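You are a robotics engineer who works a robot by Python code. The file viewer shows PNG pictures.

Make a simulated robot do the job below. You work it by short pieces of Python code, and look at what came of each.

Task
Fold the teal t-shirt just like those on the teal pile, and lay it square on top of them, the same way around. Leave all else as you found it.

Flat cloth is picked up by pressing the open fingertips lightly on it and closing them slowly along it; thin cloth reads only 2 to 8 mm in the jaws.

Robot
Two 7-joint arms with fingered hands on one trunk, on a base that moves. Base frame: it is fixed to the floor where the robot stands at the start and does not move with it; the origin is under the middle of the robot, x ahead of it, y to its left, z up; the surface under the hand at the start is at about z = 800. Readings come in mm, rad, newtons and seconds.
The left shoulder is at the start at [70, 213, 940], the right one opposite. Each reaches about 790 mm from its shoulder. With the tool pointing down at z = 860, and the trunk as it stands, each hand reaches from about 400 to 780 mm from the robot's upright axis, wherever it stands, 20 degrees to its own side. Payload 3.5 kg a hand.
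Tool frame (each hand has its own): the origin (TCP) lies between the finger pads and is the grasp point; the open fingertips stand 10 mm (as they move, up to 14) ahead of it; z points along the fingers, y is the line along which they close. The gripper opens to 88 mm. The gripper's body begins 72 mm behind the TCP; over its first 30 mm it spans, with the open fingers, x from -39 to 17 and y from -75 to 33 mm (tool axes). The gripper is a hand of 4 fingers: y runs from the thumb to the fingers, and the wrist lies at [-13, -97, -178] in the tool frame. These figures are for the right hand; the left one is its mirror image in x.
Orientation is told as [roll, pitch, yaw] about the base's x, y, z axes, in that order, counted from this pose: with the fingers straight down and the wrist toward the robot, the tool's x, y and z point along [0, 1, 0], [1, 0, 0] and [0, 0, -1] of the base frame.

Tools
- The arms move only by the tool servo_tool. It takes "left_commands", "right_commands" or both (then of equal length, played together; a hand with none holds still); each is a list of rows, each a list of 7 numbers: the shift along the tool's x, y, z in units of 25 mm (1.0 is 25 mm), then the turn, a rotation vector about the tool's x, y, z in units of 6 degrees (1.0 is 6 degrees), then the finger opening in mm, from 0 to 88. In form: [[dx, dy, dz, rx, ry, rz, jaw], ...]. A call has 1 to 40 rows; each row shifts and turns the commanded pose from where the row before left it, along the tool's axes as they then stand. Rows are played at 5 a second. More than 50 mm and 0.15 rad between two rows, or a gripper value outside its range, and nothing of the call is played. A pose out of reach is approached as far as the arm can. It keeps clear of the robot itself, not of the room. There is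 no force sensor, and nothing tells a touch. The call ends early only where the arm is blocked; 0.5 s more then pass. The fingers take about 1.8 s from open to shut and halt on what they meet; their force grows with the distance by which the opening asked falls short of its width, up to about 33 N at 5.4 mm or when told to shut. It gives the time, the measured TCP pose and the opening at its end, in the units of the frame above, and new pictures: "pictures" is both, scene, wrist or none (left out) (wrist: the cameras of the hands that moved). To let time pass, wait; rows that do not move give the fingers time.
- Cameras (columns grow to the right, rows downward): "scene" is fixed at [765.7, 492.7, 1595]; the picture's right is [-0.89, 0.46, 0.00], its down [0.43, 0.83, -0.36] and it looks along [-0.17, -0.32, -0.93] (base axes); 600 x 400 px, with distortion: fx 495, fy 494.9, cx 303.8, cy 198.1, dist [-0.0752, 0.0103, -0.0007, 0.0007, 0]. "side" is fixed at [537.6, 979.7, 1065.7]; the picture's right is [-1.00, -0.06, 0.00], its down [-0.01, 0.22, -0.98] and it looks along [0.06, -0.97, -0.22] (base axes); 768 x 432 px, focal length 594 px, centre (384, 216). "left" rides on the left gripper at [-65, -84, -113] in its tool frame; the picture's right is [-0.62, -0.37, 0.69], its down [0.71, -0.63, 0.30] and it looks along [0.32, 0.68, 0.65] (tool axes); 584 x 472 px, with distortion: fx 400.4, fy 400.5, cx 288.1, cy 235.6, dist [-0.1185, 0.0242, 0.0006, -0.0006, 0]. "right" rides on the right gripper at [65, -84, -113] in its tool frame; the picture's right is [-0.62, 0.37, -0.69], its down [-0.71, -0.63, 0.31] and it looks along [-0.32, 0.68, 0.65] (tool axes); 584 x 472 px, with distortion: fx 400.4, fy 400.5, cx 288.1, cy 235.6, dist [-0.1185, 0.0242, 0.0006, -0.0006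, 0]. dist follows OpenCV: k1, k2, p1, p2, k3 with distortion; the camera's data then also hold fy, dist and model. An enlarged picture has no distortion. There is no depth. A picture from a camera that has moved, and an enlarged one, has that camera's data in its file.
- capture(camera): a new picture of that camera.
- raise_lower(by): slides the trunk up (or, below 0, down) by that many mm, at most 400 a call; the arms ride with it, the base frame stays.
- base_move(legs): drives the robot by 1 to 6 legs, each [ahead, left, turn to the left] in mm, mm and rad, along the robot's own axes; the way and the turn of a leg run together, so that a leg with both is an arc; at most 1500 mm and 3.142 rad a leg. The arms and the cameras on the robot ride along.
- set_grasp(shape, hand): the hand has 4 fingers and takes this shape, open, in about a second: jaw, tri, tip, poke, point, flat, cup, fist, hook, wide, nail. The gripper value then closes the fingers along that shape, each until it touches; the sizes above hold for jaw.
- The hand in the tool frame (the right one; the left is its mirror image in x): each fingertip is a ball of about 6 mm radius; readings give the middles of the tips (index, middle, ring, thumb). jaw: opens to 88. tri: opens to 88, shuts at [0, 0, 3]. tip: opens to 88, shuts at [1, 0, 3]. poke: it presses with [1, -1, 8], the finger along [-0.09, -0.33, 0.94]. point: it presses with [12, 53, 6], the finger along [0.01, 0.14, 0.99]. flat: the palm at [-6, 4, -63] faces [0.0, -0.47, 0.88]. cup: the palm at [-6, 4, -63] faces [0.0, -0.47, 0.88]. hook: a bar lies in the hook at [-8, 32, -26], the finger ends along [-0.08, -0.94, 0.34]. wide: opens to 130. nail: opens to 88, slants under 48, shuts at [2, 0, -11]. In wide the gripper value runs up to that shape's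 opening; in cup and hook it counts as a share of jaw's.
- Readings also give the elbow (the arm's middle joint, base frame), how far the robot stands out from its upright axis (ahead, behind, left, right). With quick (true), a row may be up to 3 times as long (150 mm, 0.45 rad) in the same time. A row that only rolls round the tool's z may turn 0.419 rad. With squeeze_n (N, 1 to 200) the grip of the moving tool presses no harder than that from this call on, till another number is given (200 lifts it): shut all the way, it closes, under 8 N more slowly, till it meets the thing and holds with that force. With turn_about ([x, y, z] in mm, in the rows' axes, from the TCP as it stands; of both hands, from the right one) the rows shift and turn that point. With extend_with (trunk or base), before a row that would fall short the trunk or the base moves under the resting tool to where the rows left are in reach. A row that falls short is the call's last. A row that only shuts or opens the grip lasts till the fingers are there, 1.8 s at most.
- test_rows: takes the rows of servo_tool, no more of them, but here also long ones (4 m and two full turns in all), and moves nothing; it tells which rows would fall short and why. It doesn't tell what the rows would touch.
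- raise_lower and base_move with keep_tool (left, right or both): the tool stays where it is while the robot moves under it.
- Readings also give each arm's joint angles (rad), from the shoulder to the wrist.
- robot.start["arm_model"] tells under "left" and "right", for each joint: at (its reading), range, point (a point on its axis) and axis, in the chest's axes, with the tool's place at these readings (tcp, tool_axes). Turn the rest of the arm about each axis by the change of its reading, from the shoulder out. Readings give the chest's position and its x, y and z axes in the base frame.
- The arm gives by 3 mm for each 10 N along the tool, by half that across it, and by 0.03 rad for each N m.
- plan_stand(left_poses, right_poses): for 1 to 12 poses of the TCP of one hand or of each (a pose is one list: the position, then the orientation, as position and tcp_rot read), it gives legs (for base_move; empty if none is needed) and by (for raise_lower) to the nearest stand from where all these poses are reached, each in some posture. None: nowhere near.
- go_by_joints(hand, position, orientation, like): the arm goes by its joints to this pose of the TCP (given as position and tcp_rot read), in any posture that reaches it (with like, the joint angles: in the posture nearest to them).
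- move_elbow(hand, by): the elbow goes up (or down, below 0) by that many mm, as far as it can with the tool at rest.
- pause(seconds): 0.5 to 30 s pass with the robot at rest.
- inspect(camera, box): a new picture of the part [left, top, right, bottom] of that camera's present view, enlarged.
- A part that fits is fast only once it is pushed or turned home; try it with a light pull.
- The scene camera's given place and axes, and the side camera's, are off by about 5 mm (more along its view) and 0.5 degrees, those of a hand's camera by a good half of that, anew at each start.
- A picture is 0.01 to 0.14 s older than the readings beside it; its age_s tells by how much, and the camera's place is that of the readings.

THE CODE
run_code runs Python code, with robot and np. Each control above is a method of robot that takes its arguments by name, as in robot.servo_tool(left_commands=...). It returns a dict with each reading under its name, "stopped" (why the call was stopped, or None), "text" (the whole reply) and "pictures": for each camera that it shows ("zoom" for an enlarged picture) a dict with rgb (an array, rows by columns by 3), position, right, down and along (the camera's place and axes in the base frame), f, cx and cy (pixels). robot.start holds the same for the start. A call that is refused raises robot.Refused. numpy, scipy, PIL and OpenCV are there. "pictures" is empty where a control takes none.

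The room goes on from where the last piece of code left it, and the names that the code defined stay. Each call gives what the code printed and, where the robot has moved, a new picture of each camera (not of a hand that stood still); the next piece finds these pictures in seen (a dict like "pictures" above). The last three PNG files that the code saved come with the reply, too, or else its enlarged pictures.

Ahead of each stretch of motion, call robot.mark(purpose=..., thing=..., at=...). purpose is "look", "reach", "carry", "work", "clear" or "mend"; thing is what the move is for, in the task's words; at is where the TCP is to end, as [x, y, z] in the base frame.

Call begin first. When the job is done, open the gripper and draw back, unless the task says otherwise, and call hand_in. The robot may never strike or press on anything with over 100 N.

Request:
begin()

```text
The code runs in /workdir/runs/start0.
t: 0.0
left_position: [342.2, 389.3, 924.0]
left_tcp_rot: [-0.001, 0.002, 0.0]
left_width: 87.5
left_shape: jaw
left_fingertips: [[-5.4, 48.5, 1.9], [9.0, 49.9, 3.1], [23.2, 49.8, -0.2], [0.0, -50.4, 0.9]]
left_joint angles: [2.964, -0.18, -1.223, 2.236, -0.955, -0.457, -0.499]
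left_elbow: [132.0, 186.4, 1232.2]
right_position: [512.9, 88.2, 964.1]
right_tcp_rot: [-0.002, 0.002, 0.002]
right_width: 87.7
right_shape: jaw
right_fingertips: [[4.3, 49.6, 2.1], [-8.9, 49.9, 3.3], [-23.1, 49.5, 0.6], [-0.2, -49.4, 1.6]]
right_joint angles: [2.66, -0.281, 0.918, 1.253, 0.929, -0.634, 0.031]
right_elbow: [211.8, -106.9, 1177.0]
trunk travel left (down, up): [-503.0, 337.0]
robot x, y, heading: [-2.9, 1.0, 0.0]
stands out: [577.0, 265.0, 450.0, 277.0]
chest position: [1.6, 2.0, 940.4]
chest axes: [[1.0, 0.0, -0.0022], [0.0, 1.0, -0.0014], [0.0022, 0.0014, 1.0]]
at 0 s; pictures: scene, right, left, side
```

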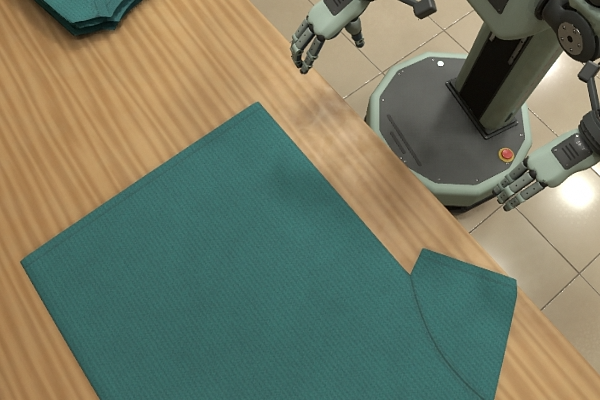

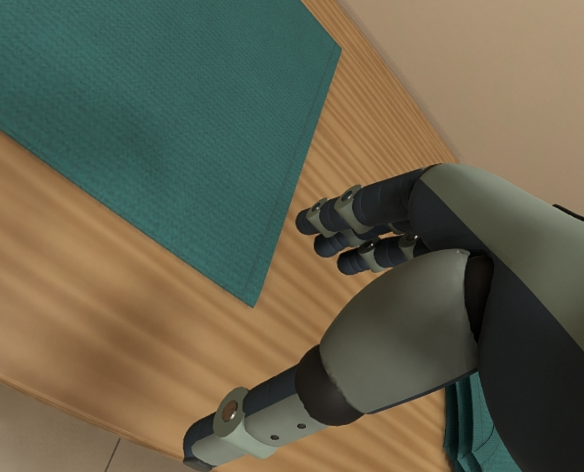

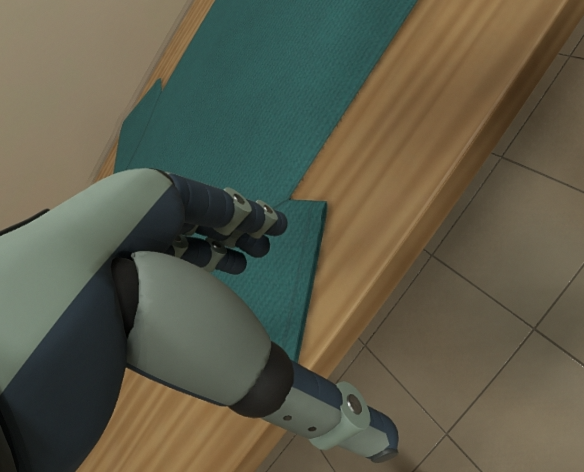

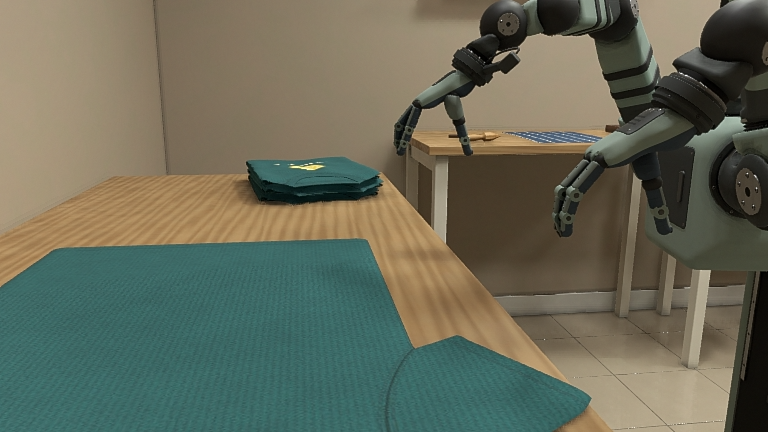

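```python
import json
print(robot.start.keys())
print(json.dumps(robot.start["arm_model"], default=str))
for k,v in robot.start["pictures"].items():
    print(k, {a:(b if a!='rgb' else b.shape) for a,b in v.items()})
from PIL import Image
r=robot.inspect(camera="side", box=[230,130,400,226])
Image.fromarray(r['pictures']['zoom']['rgb']).save('z1.png')
print(r['text'])
r=robot.inspect(camera="scene", box=[10,0,160,100])
Image.fromarray(r['pictures']['zoom']['rgb']).save('z2.png')
r=robot.inspect(camera="right", box=[420,350,560,472])
Image.fromarray(r['pictures']['zoom']['rgb']).save('z3.png')
```

```text
dict_keys(['stopped', 'text', 't', 'left_position', 'left_tcp_rot', 'left_width', 'left_shape', 'left_fingertips', 'left_joint angles', 'left_elbow', 'right_position', 'right_tcp_rot', 'right_width', 'right_shape', 'right_fingertips', 'right_joint angles', 'right_elbow', 'trunk travel left (down, up)', 'robot x, y, heading', 'stands out', 'chest position', 'chest axes', 'pictures', 'arm_model'])
{"left": {"at": [2.96305, -0.18012, -1.22417, 2.23559, -0.95487, -0.45728, -0.49986], "range": [[-1.15192, 2.96706], [-0.40143, 2.56563], [-2.56563, 2.56563], [0.03491, 2.51327], [-1.46608, 1.46608], [-2.00713, 2.00713], [-3.00197, 3.00197]], "point": [[68.0, 144.1, 0.5], [68.0, 211.6, 0.6], [83.2, 195.6, 86.3], [129.4, 185.1, 289.4], [179.7, 383.5, 199.8], [241.3, 398.9, 165.1], [274.5, 399.0, 121.3]], "axis": [[0.0, -1.0, -0.0014], [-0.9845, -0.0002, 0.1754], [-0.1725, 0.1805, -0.9683], [-0.9153, 0.3339, 0.2254], [0.3604, 0.4286, 0.8285], [0.3818, -0.8782, 0.2882], [-0.6045, -0.0014, 0.7966]], "slides": [false, false, false, false, false, false, false], "tcp": [338.8, 386.6, -12.4], "tool_axes": [[0.0, 1.0, 0.0017], [1.0, 0.0, 0.0034], [0.0034, 0.0017, -1.0]]}, "right": {"at":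 [2.66058, -0.2817, 0.91839, 1.25332, 0.92869, -0.63338, 0.03229], "range": [[-1.15192, 2.96706], [-0.40143, 2.56563], [-2.56563, 2.56563], [0.03491, 2.51327], [-1.46608, 1.46608], [-2.00713, 2.00713], [-3.00197, 3.00197]], "point": [[68.0, -146.7, 0.1], [68.0, -214.2, 0.0], [107.1, -189.7, 75.5], [211.2, -110.4, 238.0], [342.0, 70.3, 224.8], [411.3, 71.7, 204.2], [444.6, 71.8, 160.4]], "axis": [[0.0, -1.0, -0.0014], [0.8876, 0.0006, -0.4607], [0.4425, 0.2768, 0.853], [-0.783, 0.5829, 0.2171], [-0.2839, -0.0244, -0.9585], [0.0257, -0.9995, 0.0179], [0.6045, 0.0013, -0.7966]], "slides": [false, false, false, false, false, false, false], "tcp": [508.8, 84.6, 26.7], "tool_axes": [[0.0, 1.0, 0.0016], [1.0, 0.0, 0.0033], [0.0033, 0.0016, -1.0]]}}
scene {'position': array([ 765.7,  492.7, 1595. ]), 'right': array([-0.8888,  0.4583,  0.    ]), 'down': array([ 0.4274,  0.8288, -0.3611]), 'along': array([-0.1655, -0.3209, -0.9325]), 'f': 495.0, 'cx': 303.8, 'cy': 198.1, 'fy': 494.9, 'dist': array([-0.0752,  0.0103, -0.0007,  0.0007,  0.    ]), 'model': 'radial', 'age_s': 0.066, 'rgb': (400, 600, 3)}
right {'position': array([ 430.4,  152.8, 1077.1]), 'right': array([ 0.3688, -0.6193,  0.6932]), 'down': array([-0.6302, -0.7148, -0.3033]), 'along': array([ 0.6832, -0.325 , -0.6538]), 'f': 400.4, 'cx': 288.1, 'cy': 235.6, 'fy': 400.5, 'dist': array([-0.1185,  0.0242,  0.0006, -0.0006,  0.    ]), 'model': 'radial', 'age_s': 0.025, 'rgb': (472, 584, 3)}
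left {'position': array([ 260.2,  324.2, 1037.1]), 'right': array([-0.3704, -0.6207, -0.6911]), 'down': array([-0.6303,  0.7144, -0.3038]), 'along': array([ 0.6823,  0.323 , -0.6558]), 'f': 400.4, 'cx': 288.1, 'cy': 235.6, 'fy': 400.5, 'dist': array([-0.1185,  0.0242,  0.0006, -0.0006,  0.    ]), 'model': 'radial', 'age_s': 0.054, 'rgb': (472, 584, 3)}
side {'position': array([ 537.6,  979.7, 1065.7]), 'right': array([-0.9983, -0.0583,  0.    ]), 'down': array([-0.0128,  0.2198, -0.9755]), 'along': array([ 0.0569, -0.9738, -0.2202]), 'f': 593.5, 'cx': 384.0, 'cy': 216.0, 'age_s': 0.082, 'rgb': (432, 768, 3)}
4.50 times; it has an f, cx and cy of its own
at 0 s; pictures: z1.png, z2.png, z3.png
```

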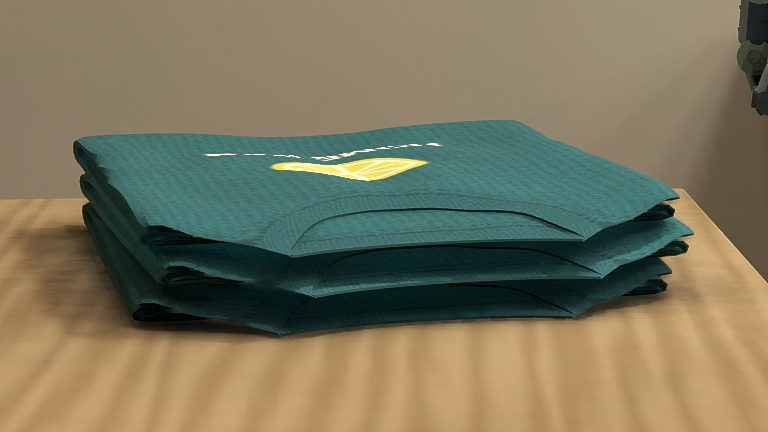

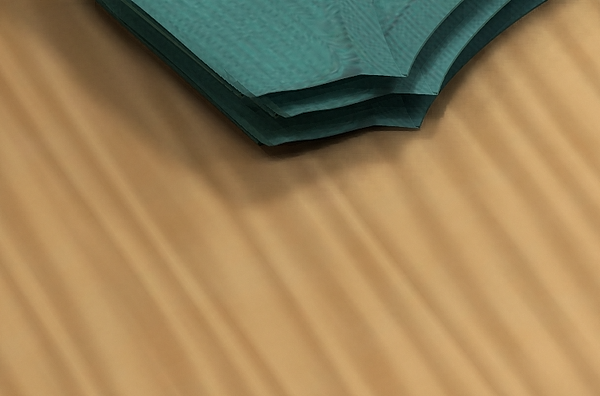

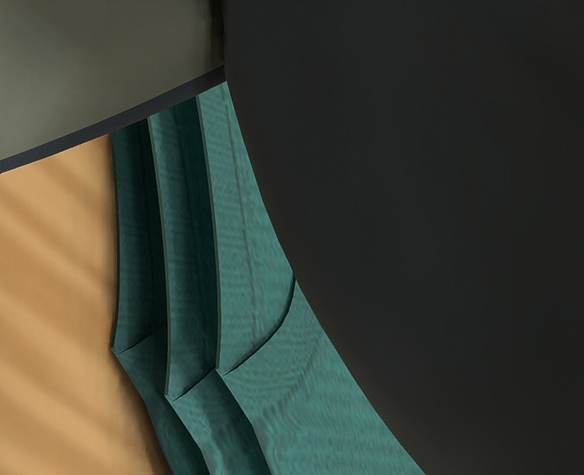

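```python
import cv2
def ray(cam,u,v):
    f=cam['f']; fy=cam.get('fy',f)
    K=np.array([[f,0,cam['cx']],[0,fy,cam['cy']],[0,0,1.]])
    d=cam.get('dist',None)
    if d is not None:
        p=cv2.undistortPointsIter(np.array([[[u,v]]],float),K,np.array(d),None,None,(3,50,1e-9))[0,0]
    else: p=np.array([(u-cam['cx'])/f,(v-cam['cy'])/fy])
    r=np.array(cam['right'])*p[0]+np.array(cam['down'])*p[1]+np.array(cam['along'])
    return np.array(cam['position'],float), r/np.linalg.norm(r)
def onz(cam,u,v,z=800):
    o,r=ray(cam,u,v); return o+r*(z-o[2])/r[2]
def proj(cam,P):
    P=np.atleast_2d(np.array(P,float))-cam['position']
    zz=P@cam['along']
    x=(P@cam['right'])/zz; y=(P@cam['down'])/zz
    d=cam.get('dist',None)
    if d is not None:
        r2=x*x+y*y; k=1+d[0]*r2+d[1]*r2*r2+d[4]*r2**3
        bad=r2>2.0
        x,y=x*k+2*d[2]*x*y+d[3]*(r2+2*x*x), y*k+d[2]*(r2+2*y*y)+2*d[3]*x*y
        zz=np.where(bad,-1,zz)
    out=np.stack([x*cam['f']+cam['cx'],y*cam.get('fy',cam['f'])+cam['cy']],1)
    out[zz<=0]=-1e4
    return out
def tri(obs):
    A=np.zeros((3,3));b=np.zeros(3)
    rs=[ray(*o) for o in obs]
    for o,r in rs:
        M=np.eye(3)-np.outer(r,r);A+=M;b+=M@o
    p=np.linalg.solve(A,b)
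    return p,[float(np.linalg.norm(np.cross(p-o,r))) for o,r in rs]
def ortho(cam,z=800,x0=300,x1=1300,y0=-700,y1=1000,s=0.6,grid=True):
    # top view: x up, y to the left
    xs=np.arange(x1,x0,-1/s); ys=np.arange(y1,y0,-1/s)
    X,Y=np.meshgrid(xs,ys,indexing='ij')
    uv=proj(cam,np.stack([X.ravel(),Y.ravel(),np.full(X.size,z)],1)).reshape(X.shape+(2,)).astype(np.float32)
    im=cv2.remap(np.ascontiguousarray(cam['rgb']),uv[...,0],uv[...,1],cv2.INTER_LINEAR)
    if grid:
        g=im.copy()
        for x in range(int(np.ceil(x0/100))*100,int(x1)+1,100):
            r=int(round((x1-x)*s)); cv2.line(g,(0,r),(im.shape[1],r),(255,255,255),1); cv2.putText(im,str(x),(2,r-2),0,0.4,(255,255,0),1);cv2.putText(g,str(x),(2,r-2),0,0.4,(255,255,0),1)
        for y in range(int(np.ceil(y0/100))*100,int(y1)+1,100):
            c=int(round((y1-y)*s)); cv2.line(g,(c,0),(c,im.shape[0]),(255,255,255),1); cv2.putText(im,str(y),(c+2,12),0,0.4,(255,255,0),1);cv2.putText(g,str(y),(c+2,12),0,0.4,(255,255,0),1)
        im=cv2.addWeighted(im,0.75,g,0.25,0)
    return im
def save(im,n): Image.fromarray(im).save(n)
S=robot.start['pictures']
np.set_printoptions(precision=1,suppress=True,linewidth=160)
print('hem near',tri([(S['scene'],258,101),(S['side'],366,238.5),(S['right'],254,307)]))
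print('hem far',tri([(S['scene'],20,262),(S['side'],55,248.5),(S['right'],342,48)]))
print('armpit',tri([(S['scene'],411,274),(S['side'],413,348),(S['left'],291,199)]))
print('cuff low',tri([(S['scene'],423,248),(S['side'],458,335),(S['left'],327,202)]))
print('cuff hi',tri([(S['scene'],517,280),(S['side'],591,399)]))
save(ortho(S['scene']),'o1.png');save(ortho(S['side']),'o2.png');save(ortho(S['left']),'o3.png')
```

```text
hem near (array([618.8,  13.6, 809.3]), [5.421831062309796, 5.812496882782631, 0.5531453616876733])
hem far (array([1102.3,  110.2,  810.5]), [4.813164804873337, 4.6563944325774305, 0.5486677089942456])
armpit (array([535.5, 418.4, 802. ]), [4.801924752910231, 5.300916920127632, 1.013074688852005])
cuff low (array([492.3, 390.9, 805.3]), [1.5759552470066769, 1.4375643488061864, 0.5890393589924646])
cuff hi (array([384.1, 507.7, 801.6]), [3.3340844721676053, 3.3340844721674676])
at 0 s; pictures: o1.png, o2.png, o3.png
```

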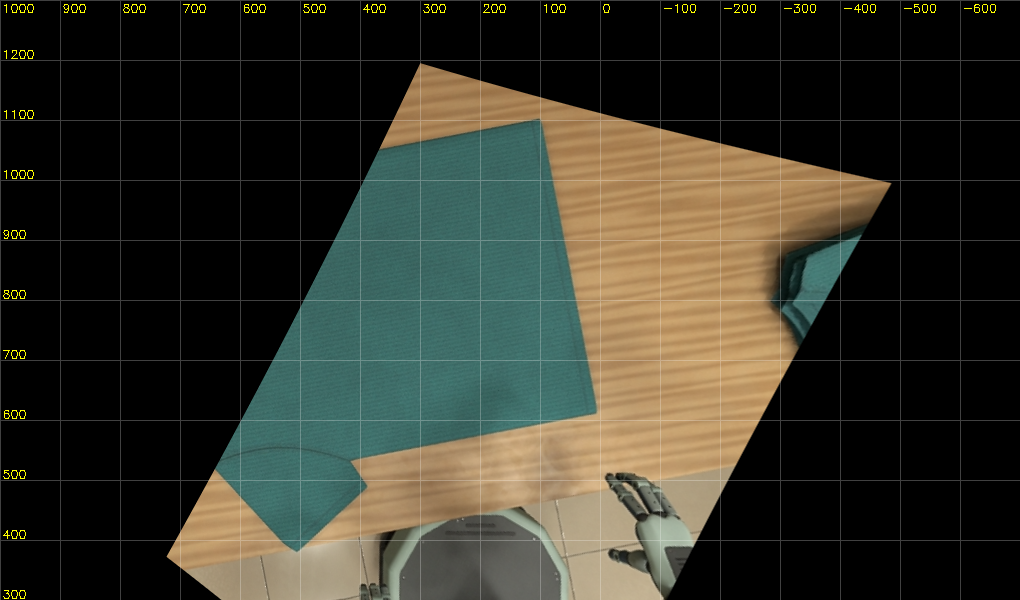

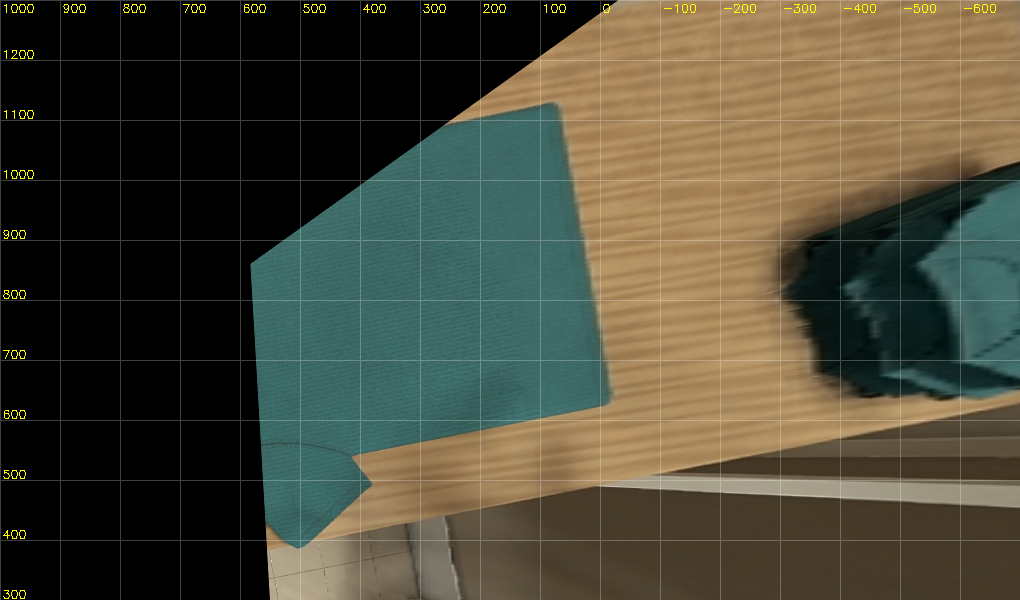

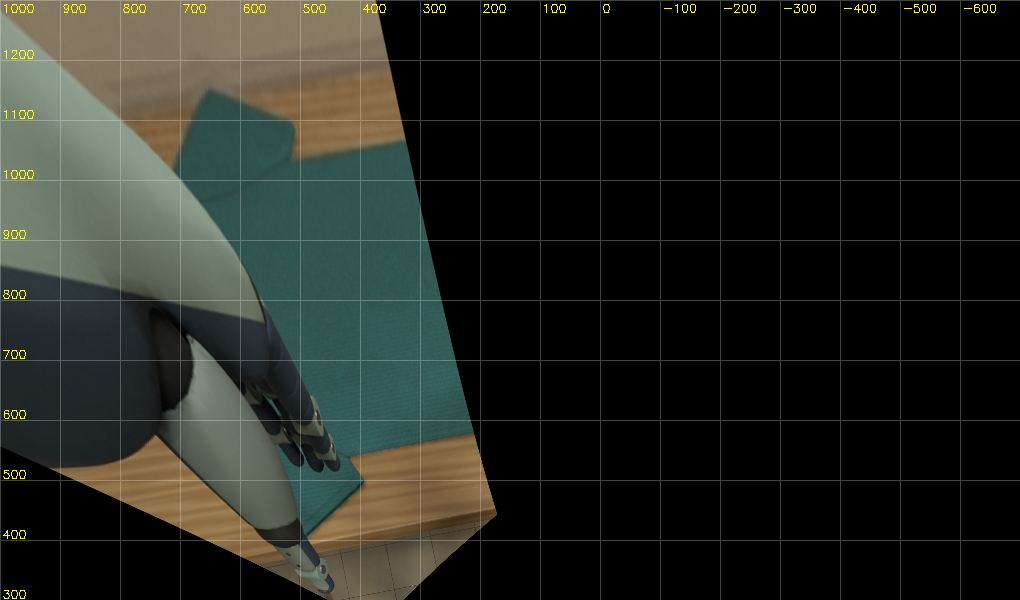

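```python
def zoom(camera,box,name):
    r=robot.inspect(camera=camera, box=box); z=r['pictures']['zoom']
    save(z['rgb'],name); return z
def bright(im,g=0.6): return (255*(im/255.)**g).astype(np.uint8)
zA=zoom('side',[236,150,316,210],'z1.png'); save(bright(zA['rgb']),'z1.png')
zB=zoom('side',[316,150,396,210],'z2.png'); save(bright(zB['rgb']),'z2.png')
zC=zoom('left',[240,180,360,380],'z3.png'); save(bright(zC['rgb']),'z3.png')
```

```text
at 0 s; pictures: z1.png, z2.png, z3.png
```

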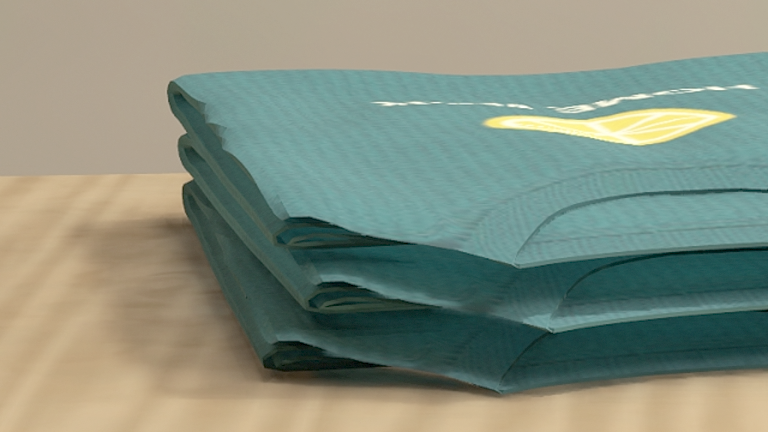

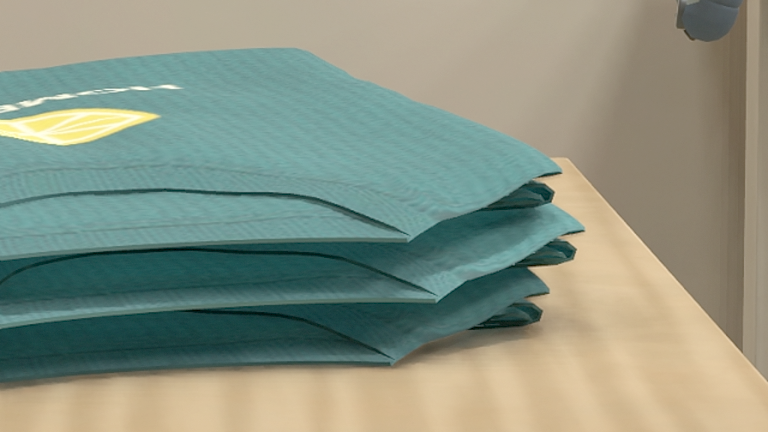

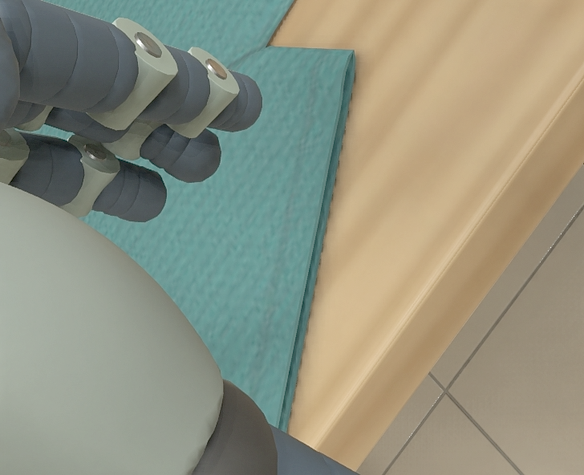

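```python
zS=zoom('scene',[40,0,150,73],'z1.png'); save(bright(zS['rgb']),'z1.png')
zR=zoom('right',[425,370,525,470],'z2.png'); save(bright(zR['rgb']),'z2.png')
zT=zoom('side',[560,60,768,432],'z3.png')
for z in (zS,zR,zT,zA,zB): print(z['rgb'].shape,z['f'],z['cx'],z['cy'],z['along'])
for (u,v) in [(645,232),(690,268),(745,272),(740,330),(727,430)]:
    o,r=ray(S['side'],u,v)
    print([ (o+r*(y-o[1])/r[1]) for y in (0,60,120)])
```

```text
(396, 600, 3) 2504.6 1384.8 1036.3 [-0.2 -0.3 -0.9]
(475, 584, 3) 1629.8 -519.6 -562.1 [ 0.7 -0.3 -0.7]
(432, 768, 3) 689.2 322.1 181.2 [ 0.1 -1.  -0.2]
(432, 768, 3) 4272.9 1161.6 475.2 [ 0.1 -1.  -0.2]
(432, 768, 3) 4272.9 585.6 475.2 [ 0.1 -1.  -0.2]
[array([160.5,   0. , 822.6]), array([183.6,  60. , 837.5]), array([206.7, 120. , 852.4])]
[array([ 81. ,   0. , 761.6]), array([108.9,  60. , 780.2]), array([136.9, 120. , 798.8])]
[array([ -9. ,   0. , 756.2]), array([ 24.5,  60. , 775.2]), array([ 57.9, 120. , 794.1])]
[array([-14.2,   0. , 652.6]), array([ 19.6,  60. , 677.9]), array([ 53.4, 120. , 703.2])]
[array([-16.1,   0. , 462.1]), array([ 17.8,  60. , 499. ]), array([ 51.7, 120. , 536. ])]
at 0 s; pictures: z1.png, z2.png, z3.png
```

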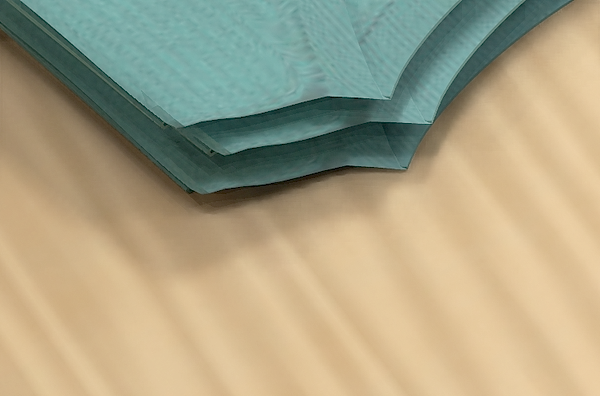

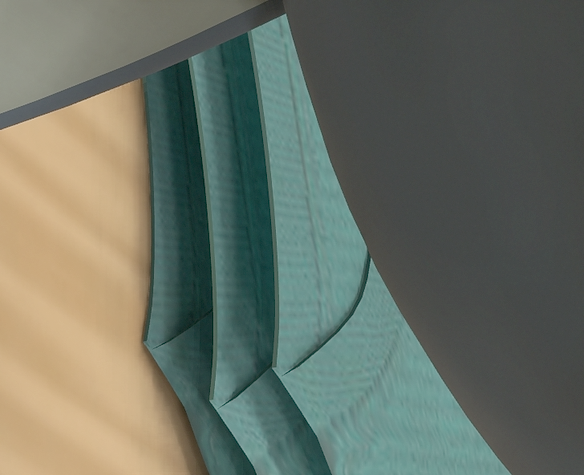

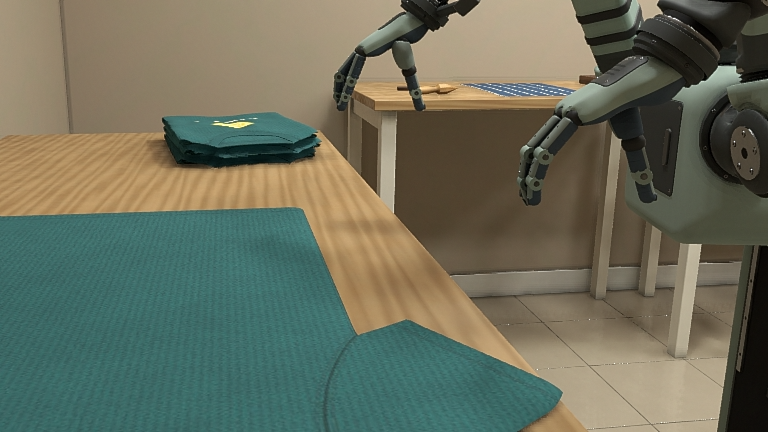

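```python
from scipy.spatial.transform import Rotation as Rot
R0=np.array([[0,1,0],[1,0,0],[0,0,-1.]]).T
def toR(rpy): return Rot.from_euler('xyz',rpy).as_matrix()@R0
def toRPY(R): return Rot.from_matrix(R@R0.T).as_euler('xyz')
st=robot.start
tips={}
for h in ('left','right'):
    R=toR(st[h+'_tcp_rot']); tips[h]=np.array(st[h+'_position'])+np.array(st[h+'_fingertips'])@R.T
def patch(camera,uv,half=14,N=240,marks=None):
    c=S[camera]; H,W=c['rgb'].shape[:2]
    bw=W/6/2; bh=H/6/2
    u=min(max(uv[0],bw),W-bw); v=min(max(uv[1],bh),H-bh)
    z=robot.inspect(camera=camera,box=[int(u-bw),int(v-bh),int(u+bw),int(v+bh)])['pictures']['zoom']
    o,r=ray(c,*uv); p=proj(z,o+r*500)[0]
    x0=int(round(p[0]))-N//2; y0=int(round(p[1]))-N//2
    big=cv2.copyMakeBorder(bright(z['rgb'],0.75),N,N,N,N,cv2.BORDER_CONSTANT)
    im=big[y0+N:y0+2*N,x0+N:x0+2*N].copy()
    if marks is not None:
        for q in proj(z,marks):
            cv2.circle(im,(int(round(q[0]-x0)),int(round(q[1]-y0))),2,(255,0,0),-1)
    zz=dict(z); zz['cx']=z['cx']-x0; zz['cy']=z['cy']-y0; zz['rgb']=im; zz['name']=camera
    return zz
items=[('scene',(258,101)),('side',(366,238.5)),('right',(254,307)),('scene',(20,262)),
('side',(55,248.5)),('right',(342,48)),('scene',(411,274)),('side',(413,348)),
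('left',(291,199)),('scene',(423,248)),('side',(458,335)),('left',(327,202)),
('scene',(517,280)),('side',(591,399))]
PA=[patch(*i) for i in items]
def montage(P,nc=4):
    ims=[p['rgb'] for p in P]
    while len(ims)%nc: ims.append(np.zeros_like(ims[0]))
    return np.vstack([np.hstack(ims[i:i+nc]) for i in range(0,len(ims),nc)])
save(montage(PA),'m1.png')
PB=[]
for cam in ('scene','side'):
    for h in ('right','left'):
        for k in (1,3):
            PB.append(patch(cam,proj(S[cam],tips[h][k])[0],marks=tips[h]))
for h in ('right','left'):
    for k in (1,3): PB.append(patch(h,proj(S[h],tips[h][k])[0],marks=tips[h]))
save(montage(PB),'m2.png')
```

```text
at 0 s; pictures: m1.png, m2.png
```

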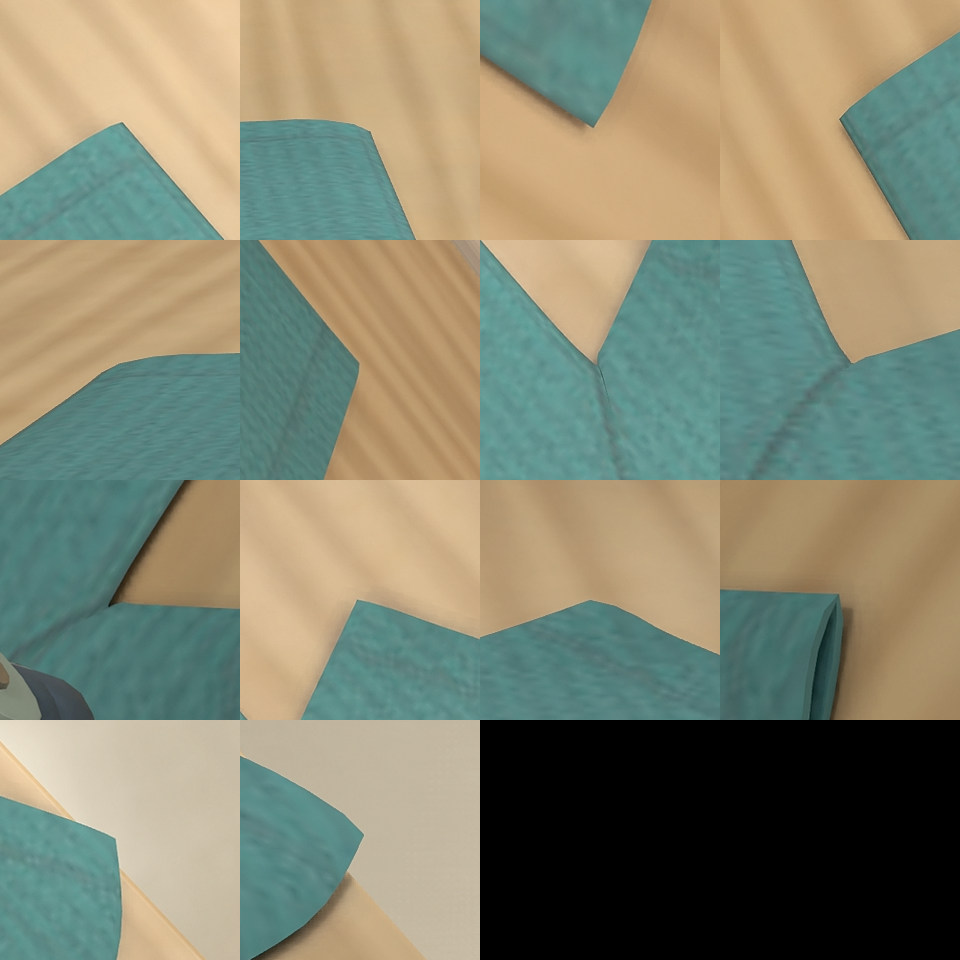

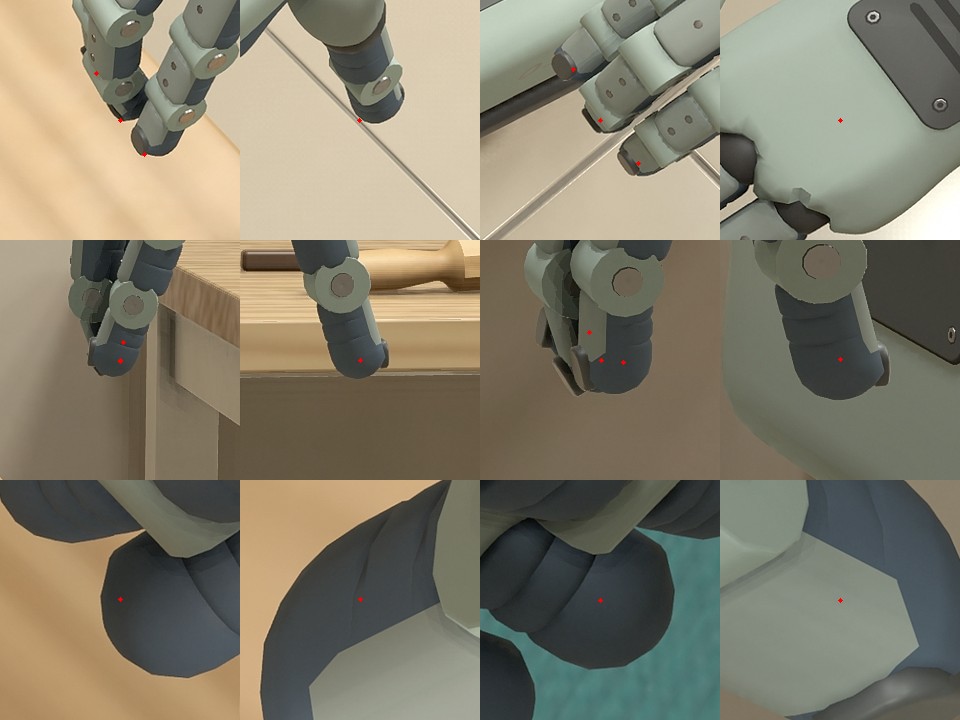

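```python
from scipy.optimize import least_squares
def loc(i,u,v,P=PA,nc=4): return (P[i]['name'],P[i],u-240*(i%nc),v-240*(i//nc))
obs={
'hemN':[loc(0,123,122),loc(1,371,131),loc(2,594,127)],
'hemF':[loc(3,839,119),loc(4,119,364),loc(5,360,364)],
'pit':[loc(6,598,366),loc(7,852,363),loc(8,109,606)],
'cuffL':[loc(9,357,600),loc(10,591,600),loc(11,839,594)],
'cuffH':[loc(12,116,838),loc(13,364,835)],
'nF3':[('scene',zS,391,98),('side',zA,520,266)],
'nF2':[('scene',zS,433,123),('side',zA,553,331)],
'nF1':[('scene',zS,408,169),('side',zA,501,392)],
'nN3':[('right',zR,274,368),('side',zB,410,240)],
'nN2':[('right',zR,211,402),('side',zB,438,301)],
'nN1':[('right',zR,145,344),('side',zB,393,365)],
'sF3':[('scene',zS,178,128),('side',zA,286,220)],
}
known=[(tips['right'][0],loc(0,153,140,PB)),(tips['right'][3],loc(1,378,102,PB)),(tips['left'][0],loc(2,570,63,PB)),(tips['left'][2],loc(2,638,157,PB)),
(tips['right'][0],loc(4,112,360,PB)),(tips['right'][3],loc(5,359,357,PB)),(tips['left'][2],loc(6,622,368,PB)),(tips['left'][3],loc(7,842,368,PB))]
names=['scene','side','left','right']
def corr(c,d):
    c=dict(c); Rm=Rot.from_rotvec(d[3:6]).as_matrix()
    c['position']=np.array(c['position'])+d[:3]
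    for k in ('right','down','along'): c[k]=Rm@np.array(c[k])
    return c
keys=list(obs)
def res(p):
    D={n:p[6*i:6*i+6] for i,n in enumerate(names)}; X=p[24:-1].reshape(-1,3); zt=p[-1]; out=[]
    for n in names:
        s=1 if n in('scene','side') else 0.6
        out+=list(D[n][:3]/(4*s))+list(D[n][3:]/(0.006*s))
    def e(P,o,sig):
        oo,r=ray(corr(o[1],D[o[0]]),o[2],o[3]); return list(np.cross(P-oo,r)/sig)
    for k,P in zip(keys,X):
        for o in obs[k]: out+=e(P,o,0.6 if k!='sF3' else 1.5)
        if k in('hemN','hemF','pit','cuffL','cuffH'): out.append((P[2]-zt)/1.0)
    for P,o in known: out+=e(P,o,2.0)
    out.append((zt-803)/5)
    return np.array(out)
p0=np.concatenate([np.zeros(24)]+[tri([o[1:] for o in obs[k]])[0] for k in keys]+[[803]])
sol=least_squares(res,p0,x_scale='jac'); p=sol.x
print('cost',sol.cost,'zt',p[-1])
D={n:p[6*i:6*i+6] for i,n in enumerate(names)}
for n in names: print(n,D[n][:3],np.degrees(D[n][3:])*10)
X=dict(zip(keys,p[24:-1].reshape(-1,3)))
d=X['hemF']-X['hemN']; th=np.arctan2(d[1],d[0]); d2=X['pit']-X['hemN']; th2=np.arctan2(-d2[0],d2[1]); print(np.degrees([th,th2]))
TH=(th+th2)/2; RT=Rot.from_euler('z',TH).as_matrix()
def ab(P): return np.array(P)@RT
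def xy(Q): return np.array(Q,float)@RT.T
for k in keys: print(k,X[k],ab(X[k]))
```

```text
cost 16.527582961756497 zt 804.0283015204947
scene [ 1.3 -0.4 -0.1] [ 3.1 -0.6  4. ]
side [ 0.9 -0.5  0.2] [ 0.1  4.7 -1.2]
left [-0.4  0.5  0.6] [ 0.4 -0.4  0.2]
right [ 0.4  1.2 -2.4] [2.  1.9 0.1]
[11.2 11.4]
hemN [617.8  14.7 804.3] [ 608.6 -107.   804.3]
hemF [1104.2  111.3  804.7] [1104.6 -107.9  804.7]
pit [535.5 421.3 802.8] [607.8 307.8 802.8]
cuffL [493.7 391.9 805.1] [561.1 287.2 805.1]
cuffH [384.4 508.2 803.3] [476.8 422.8 803.3]
nF3 [ 798.4 -265.6  843.8] [ 730.6 -417.4  843.8]
nF2 [ 789.  -266.8  824. ] [ 721.2 -416.7  824. ]
nF1 [ 805.6 -269.1  804.6] [ 737.  -422.2  804.6]
nN3 [ 665.1 -328.4  843.5] [ 587.6 -452.7  843.5]
nN2 [ 656.7 -333.6  823.3] [ 578.4 -456.2  823.3]
nN1 [ 670.7 -330.6  803.3] [ 592.6 -456.   803.3]
sF3 [ 871.9 -277.   854.5] [ 800.5 -443.   854.5]
at 0 s; pictures: none, as the robot has not moved
```

```python
def C(z,n): return corr(z,D[n])
cS=C(zS,'scene'); cA=C(zA,'side'); cB=C(zB,'side')
# far side edge in the scene view
for nm,pts,z in [('top',[(178,128),(32,0)],854),('mid',[(216,152),(32,3)],834),('bottom',[(190,194),(0,32)],812)]:
    q=[ab(onz(cS,u,v,z)) for u,v in pts]; d=q[0]-q[1]; print(nm,q,np.degrees(np.arctan2(-d[0],d[1])))
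for ang in (10,12,14):
    PH=np.radians(ang); RP=Rot.from_euler('z',PH).as_matrix()
    o0=(ab(X['nF3'])+ab(X['nN3']))/2; o0[2]=0
    def pf(P): return (ab(P)-o0)@RP
    print('angle',ang)
    for nm,c,u,v in [('fold far top',cA,175,78),('fold near top',cB,300,48),('sh near',cB,562,172),('hem near',cB,552,190),('hem far',cA,277,240),('sh far',cA,286,220),('fold far bottom',cA,184,205),('hem far bottom',cA,266,368)]:
        o,r=ray(c,u,v); a=pf(o); b=pf(o+r)-a
        s=''
        for uu in (130,137,144):
            uu=uu if 'far' in nm else -uu
            s+=str(a+b*(uu-a[0])/b[0])
        print(nm,s)
```

```text
top [array([ 800.5, -443.4,  854. ]), array([ 814.7, -530.5,  854. ])] 9.266221783770561
mid [array([ 793.4, -445.6,  834. ]), array([ 814.5, -552.4,  834. ])] 11.154709931478852
bottom [array([ 809.4, -456.5,  812. ]), array([ 830.2, -572.7,  812. ])] 10.172885352000206
angle 10
fold far top [ 130.  -463.6  842.6][ 137.  -385.5  852.7][ 144.  -307.3  862.8]
fold near top [-130.  -361.9  858.7][-137.  -389.3  855.2][-144.  -416.7  851.7]
sh near [-130.   -26.3  859.3][-137.   -48.   855.8][-144.   -69.7  852.4]
hem near [-130.   -36.7  852. ][-137.   -58.5  848.3][-144.   -80.4  844.7]
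hem far [ 130.  -127.7  832.5][137.  -64.8 843.1][144.   -1.9 853.7]
sh far [ 130.  -100.3  843.4][137.  -38.6 853.5][144.   23.1 863.6]
fold far bottom [ 130.  -448.4  794.1][ 137.  -370.9  806.4][ 144.  -293.5  818.8]
hem far bottom [ 130.  -175.   781.1][ 137.  -109.9  794. ][144.  -44.9 806.9]
angle 12
fold far top [ 130.  -337.7  859.5][ 137.  -281.6  866.8][ 144.  -225.6  874.1]
fold near top [-130.  -314.3  864.2][-137.  -338.2  861.2][-144.  -362.1  858.1]
sh near [-130.   -19.4  859.7][-137.   -38.8  856.6][-144.   -58.2  853.4]
hem near [-130.   -28.8  852.5][-137.   -48.3  849.3][-144.   -67.8  846. ]
hem far [ 130.  -101.2  837.7][137.  -53.5 845.8][144.   -5.9 853.8]
sh far [130.  -80.7 847.3][137.  -33.8 855.1][144.   13.2 862.8]
fold far bottom [ 130.  -327.5  814.1][ 137.  -271.8  823. ][ 144.  -216.1  831.9]
hem far bottom [ 130.  -136.2  789.7][137.  -87.2 799.5][144.  -38.3 809.3]
angle 14
fold far top [ 130.  -268.1  869.2][ 137.  -224.5  874.9][ 144.  -180.9  880.6]
fold near top [-130.  -276.8  868.5][-137.  -297.9  865.8][-144. -319.  863.]
sh near [-130.   -13.4  860. ][-137.   -30.8  857.1][-144.   -48.3  854.2]
hem near [-130.   -21.9  852.9][-137.   -39.4  849.9][-144.  -57.  847.]
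hem far [130.  -85.9 841.1][137.  -47.6 847.6][144.   -9.3 854.1]
sh far [130.  -69.6 849.9][137.  -31.7 856.2][144.    6.2 862.4]
fold far bottom [ 130.  -260.5  825.6][ 137.  -217.1  832.5][ 144.  -173.7  839.5]
hem far bottom [ 130.  -113.6  795.2][137.  -74.5 803. ][144.  -35.4 810.9]
at 0 s; pictures: none, as the robot has not moved
```

```python
AM=robot.start['arm_model']
def fk(h,q):
    m=AM[h]; Rm=np.eye(3); t=np.zeros(3); pts=[]
    for i in range(7):
        ax=np.array(m['axis'][i]); ax=ax/np.linalg.norm(ax); p=np.array(m['point'][i])
        pts.append(Rm@p+t)
        Ri=Rot.from_rotvec(ax*(q[i]-m['at'][i])).as_matrix()
        t=Rm@(p-Ri@p)+t; Rm=Rm@Ri
    return Rm@np.array(m['tcp'])+t, Rm@np.array(m['tool_axes']).T, np.array(pts)
def Rtool(yaw=0,tilt=0,roll=0):
    # table frame; yaw deg to the left, tilt deg: fingers pointing forward (+) 
    return Rot.from_euler('z',yaw,degrees=True).as_matrix()@Rot.from_euler('y',-tilt,degrees=True).as_matrix()@Rot.from_euler('x',roll,degrees=True).as_matrix()@R0
def ik(h,P,Rm,stand,q0=None,margin=0.08,w=0.5):
    # P,Rm in table frame; stand=(a,b,heading deg,chest z)
    Rb=Rot.from_euler('z',stand[2],degrees=True).as_matrix()
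    Pc=Rb.T@(np.array(P,float)-[stand[0],stand[1],stand[3]]); Rc=Rb.T@Rm
    rg=np.array(AM[h]['range']); lo=rg[:,0]+margin; hi=rg[:,1]-margin
    q0=np.clip(np.array(AM[h]['at']) if q0 is None else q0,lo+1e-3,hi-1e-3)
    def r(q):
        p,R,_=fk(h,q); return np.concatenate([p-Pc,200*Rot.from_matrix(R@Rc.T).as_rotvec(),w*(q-q0)])
    s=least_squares(r,q0,bounds=(lo,hi),max_nfev=60)
    e=np.linalg.norm(s.fun[:6]); pts=fk(h,s.x)[2]
    return s.x,e,pts
def chain(h,poses,stand,q0=None,show=True):
    q=q0; es=[]
    for P,o in poses:
        q,e,pts=ik(h,P,Rtool(*o),stand,q); es.append(e)
        if show: print(h,P,o,'err %.1f'%e,np.round(q,2).tolist(),'elbow',pts[3])
    return q,es
for stand in [(100,160,0,1040),(140,160,0,1040),(140,160,0,1120)]:
    print(stand)
    chain('left',[((530,390,810),(32,0)),((360,390,830),(32,0)),((546,390,970),(0,-10)),((732,390,825),(-32,-20))],stand)
    chain('right',[((636,-72,810),(0,0)),((466,-72,830),(0,0)),((546,-72,880),(0,-10)),((626,-72,825),(0,-20))],stand)
stand=(350,160,0,1060)
chain('left',[((1013,390,810),(-32,0)),((827,390,970),(0,20)),((641,390,825),(32,40))],stand)
chain('right',[((907,-72,810),(0,0)),((827,-72,880),(0,20)),((747,-72,825),(0,40))],stand)
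```

```text
(100, 160, 0, 1040)
left (530, 390, 810) (32, 0) err 0.0 [2.55, -0.32, 0.0, 2.35, 0.19, 0.29, 0.82] elbow [247.2 117.9 217.4]
left (360, 390, 830) (32, 0) err 105.4 [2.26, 0.34, 0.94, 2.43, 1.39, -0.16, 0.89] elbow [299.6 286.6 169.7]
left (546, 390, 970) (0, -10) err 0.0 [2.6, 0.81, 0.95, 2.06, 1.22, -0.24, -0.4] elbow [194.9 409.6 181. ]
left (732, 390, 825) (-32, -20) err 0.0 [1.95, 0.25, 0.53, 0.89, 0.57, -0.77, -1.12] elbow [345.4 271.7  86.3]
right (636, -72, 810) (0, 0) err 0.0 [2.35, 0.49, 0.36, 1.95, 0.43, 0.23, -0.34] elbow [ 276.2 -344.   166.5]
right (466, -72, 830) (0, 0) err 36.9 [1.88, 1.13, 1.42, 2.43, 1.39, 0.31, -0.3] elbow [ 214.6 -468.4   42.6]
right (546, -72, 880) (0, -10) err 0.0 [2.08, 0.95, 1.33, 2.15, 1.39, 0.09, -0.39] elbow [ 239.9 -438.9   89. ]
right (626, -72, 825) (0, -20) err 0.0 [1.91, 0.7, 1.22, 1.57, 1.25, -0.03, -0.7] elbow [ 300.3 -383.8   72. ]
(140, 160, 0, 1040)
left (530, 390, 810) (32, 0) err 11.4 [2.19, 0.52, 0.86, 2.43, 1.39, 0.34, 0.79] elbow [295.2 340.  141.2]
left (360, 390, 830) (32, 0) err 131.3 [2.21, 0.11, 0.99, 2.43, 1.39, -0.3, 1.1] elbow [313.8 219.2 166.2]
left (546, 390, 970) (0, -10) err 0.0 [2.65, 0.9, 1.02, 2.23, 1.3, -0.25, -0.31] elbow [177.2 427.3 172.2]
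left (732, 390, 825) (-32, -20) err 0.0 [2.04, 0.41, 0.69, 1.19, 0.73, -0.56, -1.19] elbow [325.8 312.9 106.3]
right (636, -72, 810) (0, 0) err 0.0 [2.41, 0.54, 0.34, 2.12, 0.47, 0.32, -0.31] elbow [ 259.8 -357.1  175.3]
right (466, -72, 830) (0, 0) err 65.5 [1.9, 1.18, 1.43, 2.43, 1.39, 0.18, -0.35] elbow [ 200.6 -476.3   40.4]
right (546, -72, 880) (0, -10) err 0.0 [2.19, 1.01, 1.26, 2.33, 1.39, 0.06, -0.27] elbow [ 219.8 -449.1   98.5]
right (626, -72, 825) (0, -20) err 0.0 [1.99, 0.79, 1.16, 1.8, 1.24, -0.01, -0.57] elbow [ 280.4 -404.1   82. ]
(140, 160, 0, 1120)
left (530, 390, 810) (32, 0) err 0.0 [2.23, -0.32, 0.08, 2.39, 0.42, 0.58, 1.06] elbow [306.3 116.1 148.8]
left (360, 390, 830) (32, 0) err 104.2 [1.8, -0.32, 0.69, 2.43, 1.39, 0.14, 1.7] elbow [340.1 100.8  40.4]
left (546, 390, 970) (0, -10) err 0.0 [2.57, 0.89, 0.81, 2.34, 1.1, -0.01, -0.25] elbow [194.5 427.2 160. ]
left (732, 390, 825) (-32, -20) err 0.0 [1.9, 0.38, 0.58, 1.17, 0.52, -0.48, -1.1] elbow [340.8 305.7  68.4]
right (636, -72, 810) (0, 0) err 0.0 [2.17, 0.48, 0.29, 2.03, 0.3, 0.49, -0.35] elbow [ 303.1 -343.6  126.1]
right (466, -72, 830) (0, 0) err 48.2 [0.82, 1.19, 2.19, 2.43, 1.39, 0.68, -0.56] elbow [ 175.1 -479.8  -77. ]
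right (546, -72, 880) (0, -10) err 0.0 [1.76, 1.05, 1.43, 2.32, 1.39, 0.36, -0.32] elbow [ 238.2 -455.2   29.5]
right (626, -72, 825) (0, -20) err 0.0 [1.64, 0.82, 1.37, 1.74, 1.23, 0.21, -0.67] elbow [ 290.3 -410.2   10.1]
left (1013, 390, 810) (-32, 0) err 0.0 [1.9, 0.05, -0.44, 0.98, -0.79, -0.22, -0.17] elbow [354.5 239.2  71.6]
left (827, 390, 970) (0, 20) err 0.0 [2.83, -0.32, -0.45, 2.41, -0.59, 0.47, -0.11] elbow [179.6 129.9 262.8]
left (641, 390, 825) (32, 40) err 123.7 [2.15, -0.32, 0.65, 2.43, 1.39, 0.07, 1.62] elbow [310.2 101.6 131.4]
right (907, -72, 810) (0, 0) err 0.0 [2.25, 0.46, 0.36, 1.84, 0.39, 0.22, -0.35] elbow [ 294.  -334.9  149.3]
right (827, -72, 880) (0, 20) err 0.0 [2.5, 0.8, 0.42, 2.41, 0.56, 0.81, -0.39] elbow [ 217.2 -417.6  155.9]
right (747, -72, 825) (0, 40) err 36.9 [1.65, 0.79, 0.72, 2.43, 1.39, 1.93, 0.4] elbow [ 290.1 -410.6   -4.9]
at 0 s; pictures: none, as the robot has not moved
```

```python
import time
def feas(h,poses,stand,q0=None):
    q=q0; worst=0; mm=9
    rg=np.array(AM[h]['range'])
    for P,o in poses:
        q,e,pts=ik(h,P,Rtool(*o),stand,q,margin=0.05); worst=max(worst,e)
    return worst
L1=[((531,392,808),(32,0)),((455,392,825),(32,0)),((381,392,825),(25,0)),((440,392,925),(15,0)),((566,392,965),(0,-5)),((721,385,825),(-32,-15))]
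R1=[((638,-72,808),(0,0)),((488,-72,825),(0,0)),((566,-72,870),(0,-5)),((626,-72,825),(0,-15))]
t0=time.time()
for z in (1040,1150,1250):
    for a,b,hd in [(40,160,0),(80,160,0),(120,160,0),(80,100,0),(120,100,0),(80,120,12),(120,120,12)]:
        s=(a,b,hd,z); print(s,'%.0f %.0f'%(feas('left',L1,s),feas('right',R1,s)))
print(time.time()-t0)
cs=C(S['scene'],'scene')
for uv in [(447,82),(485,138),(523,112)]:
    print([onz(cs,*uv,z) for z in (150,200,250)])
```

```text
(40, 160, 0, 1040) 48 0
(80, 160, 0, 1040) 77 0
(120, 160, 0, 1040) 105 30
(80, 100, 0, 1040) 73 0
(120, 100, 0, 1040) 98 30
(80, 120, 12, 1040) 44 34
(120, 120, 12, 1040) 73 63
(40, 160, 0, 1150) 14 0
(80, 160, 0, 1150) 41 0
(120, 160, 0, 1150) 66 0
(80, 100, 0, 1150) 38 0
(120, 100, 0, 1150) 61 0
(80, 120, 12, 1150) 9 0
(120, 120, 12, 1150) 37 28
(40, 160, 0, 1250) 25 0
(80, 160, 0, 1250) 3 0
(120, 160, 0, 1250) 32 0
(80, 100, 0, 1250) 3 0
(120, 100, 0, 1250) 22 0
(80, 120, 12, 1250) 31 0
(120, 120, 12, 1250) 3 0
24.885930061340332
[array([-122.2, -158.2,  150. ]), array([ -91.4, -135.6,  200. ]), array([ -60.7, -113.1,  250. ])]
[array([-116.2,   83.1,  150. ]), array([-85.6,  97.3, 200. ]), array([-55. , 111.4, 250. ])]
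[array([-292.2,   59.3,  150. ]), array([-255.5,   74.3,  200. ]), array([-218.9,   89.3,  250. ])]
at 0 s; pictures: none, as the robot has not moved
```

```python
for s in [(70,130,4,1220),(80,130,6,1220),(90,130,8,1220),(70,130,6,1190),(60,150,0,1220),(75,140,4,1240)]:
    print(s,'%.0f %.0f'%(feas('left',L1,s),feas('right',R1,s)))
L2=[((1032,392,808),(-32,0)),((970,392,930),(-15,5)),((847,392,965),(0,10)),((692,385,825),(32,15))]
R2=[((925,-72,808),(0,0)),((847,-72,870),(0,10)),((787,-72,825),(0,15))]
for s in [(350,130,6,1220),(370,130,6,1220),(350,130,0,1220),(370,130,0,1220),(350,130,0,1180),(350,130,-5,1220)]:
    print(s,'%.0f %.0f'%(feas('left',L2,s),feas('right',R2,s)))
s=(80,130,6,1220)
chain('left',L1,s);chain('right',R1,s)
print(xy([80,130,0]),np.degrees(TH)+6)
```

```text
(70, 130, 4, 1220) 8 0
(80, 130, 6, 1220) 6 0
(90, 130, 8, 1220) 5 0
(70, 130, 6, 1190) 7 0
(60, 150, 0, 1220) 4 0
(75, 140, 4, 1240) 9 0
(350, 130, 6, 1220) 186 0
(370, 130, 6, 1220) 193 0
(350, 130, 0, 1220) 194 0
(370, 130, 0, 1220) 0 0
(350, 130, 0, 1180) 13 0
(350, 130, -5, 1220) 0 0
left (531, 392, 808) (32, 0) err 0.0 [1.85, -0.32, -0.08, 1.87, 0.31, 0.49, 0.87] elbow [345.8 120.5  49.4]
left (455, 392, 825) (32, 0) err 0.0 [1.89, -0.32, 0.01, 2.17, 0.47, 0.72, 1.02] elbow [342.8 117.9  60.7]
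left (381, 392, 825) (25, 0) err 0.0 [1.72, -0.32, 0.07, 2.37, 0.84, 1.03, 1.31] elbow [348.4 116.5  15.2]
left (440, 392, 925) (15, 0) err 4.7 [1.67, 0.92, 1.19, 2.43, 1.39, 0.81, 0.1] elbow [268.5 429.7  10.9]
left (566, 392, 965) (0, -5) err 0.0 [1.75, 0.88, 1.31, 1.92, 1.06, 0.38, -0.7] elbow [275.4 421.2  31.1]
left (721, 385, 825) (-32, -15) err 6.5 [1.32, 0.05, 0.3, 0.2, 0.0, -0.83, -0.83] elbow [347.4 218.4 -98.3]
right (638, -72, 808) (0, 0) err 0.0 [1.81, 0.39, 0.25, 1.66, 0.16, 0.49, -0.29] elbow [ 342.8 -318.5   39.4]
right (488, -72, 825) (0, 0) err 0.0 [1.9, 0.47, 0.15, 2.23, 0.1, 0.97, -0.32] elbow [ 328.2 -344.1   58. ]
right (566, -72, 870) (0, -5) err 0.0 [2.1, 0.42, 0.19, 2.05, 0.26, 0.51, -0.21] elbow [ 316.7 -330.3  112.2]
right (626, -72, 825) (0, -15) err 0.0 [1.89, 0.34, 0.24, 1.58, 0.26, 0.08, -0.24] elbow [ 343.2 -305.8   61.9]
[ 52.9 143.2   0. ] 17.33601017848133
at 0 s; pictures: none, as the robot has not moved
```

```python
last=dict(robot.start)
def upd(r):
    global last
    last=r
    if r.get('stopped'): print('STOPPED',r['stopped'])
    return r
def pose(h,r=None):
    r=r or last
    return ab(r[h+'_position']), RT.T@toR(r[h+'_tcp_rot'])
def stand(r=None):
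    r=r or last
    c=np.array(r['chest position']); ax=np.array(r['chest axes'])[0]
    hd=np.degrees(np.arctan2(ax[1],ax[0])-TH); p=ab(c)
    return (p[0],p[1],hd,p[2])
def ypr(Rm):
    e=Rot.from_matrix(Rm@R0.T).as_euler('ZYX',degrees=True); return np.array([e[0],-e[1],e[2]])
def report():
    print('stand',np.array(stand()),'t',last['t'])
    for h in ('left','right'):
        P,Rm=pose(h); print(h,P,ypr(Rm),'w',last[h+'_width'],'q',np.round(last[h+'_joint angles'],2).tolist())
def leg(a,b,hd):
    s=stand(); phi=np.radians(hd-s[2]); d=np.array([a-s[0],b-s[1]])
    ang=np.radians(s[2])+phi/2; c,sn=np.cos(ang),np.sin(ang)
    v=np.array([c*d[0]+sn*d[1],-sn*d[0]+c*d[1]])/np.sinc(phi/2/np.pi)
    return [float(v[0]),float(v[1]),float(phi)]
def mark(p,t,at): robot.mark(purpose=p,thing=t,at=[float(v) for v in xy(at)])
def cap(n): return robot.capture(camera=n)['pictures'][n]
mark('reach','teal t-shirt',(531,392,808))
upd(robot.raise_lower(by=280)); report()
V1={n:cap(n) for n in ('left','right')}
lg=leg(65,135,4); print(lg)
upd(robot.base_move(legs=[lg])); report()
save(np.hstack([V1['left']['rgb'],V1['right']['rgb']]),'v1.png')
```

```text
stand [   4.     0.   -11.3 1218.6] t 4.0
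left [ 414.4  314.8 1203.7] [-11.3  -0.1  -0.1] w 87.5 q [2.96, -0.18, -1.22, 2.24, -0.96, -0.46, -0.5]
right [ 520.4  -14.  1243.7] [-11.2  -0.2  -0.1] w 87.7 q [2.66, -0.28, 0.92, 1.25, 0.93, -0.64, 0.03]
[52.414670697171246, 139.02400987514295, 0.2676638717338624]
stand [  63.4  136.     3.8 1219. ] t 6.1
left [ 378.5  544.2 1203.6] [ 3.7 -0.1 -0.1] w 87.5 q [2.96, -0.18, -1.22, 2.24, -0.96, -0.46, -0.5]
right [ 567.6  256.  1243.5] [ 3.8 -0.1 -0.1] w 87.7 q [2.66, -0.28, 0.92, 1.25, 0.93, -0.64, 0.03]
at 6 s; pictures: scene, right, left, side, v1.png
```

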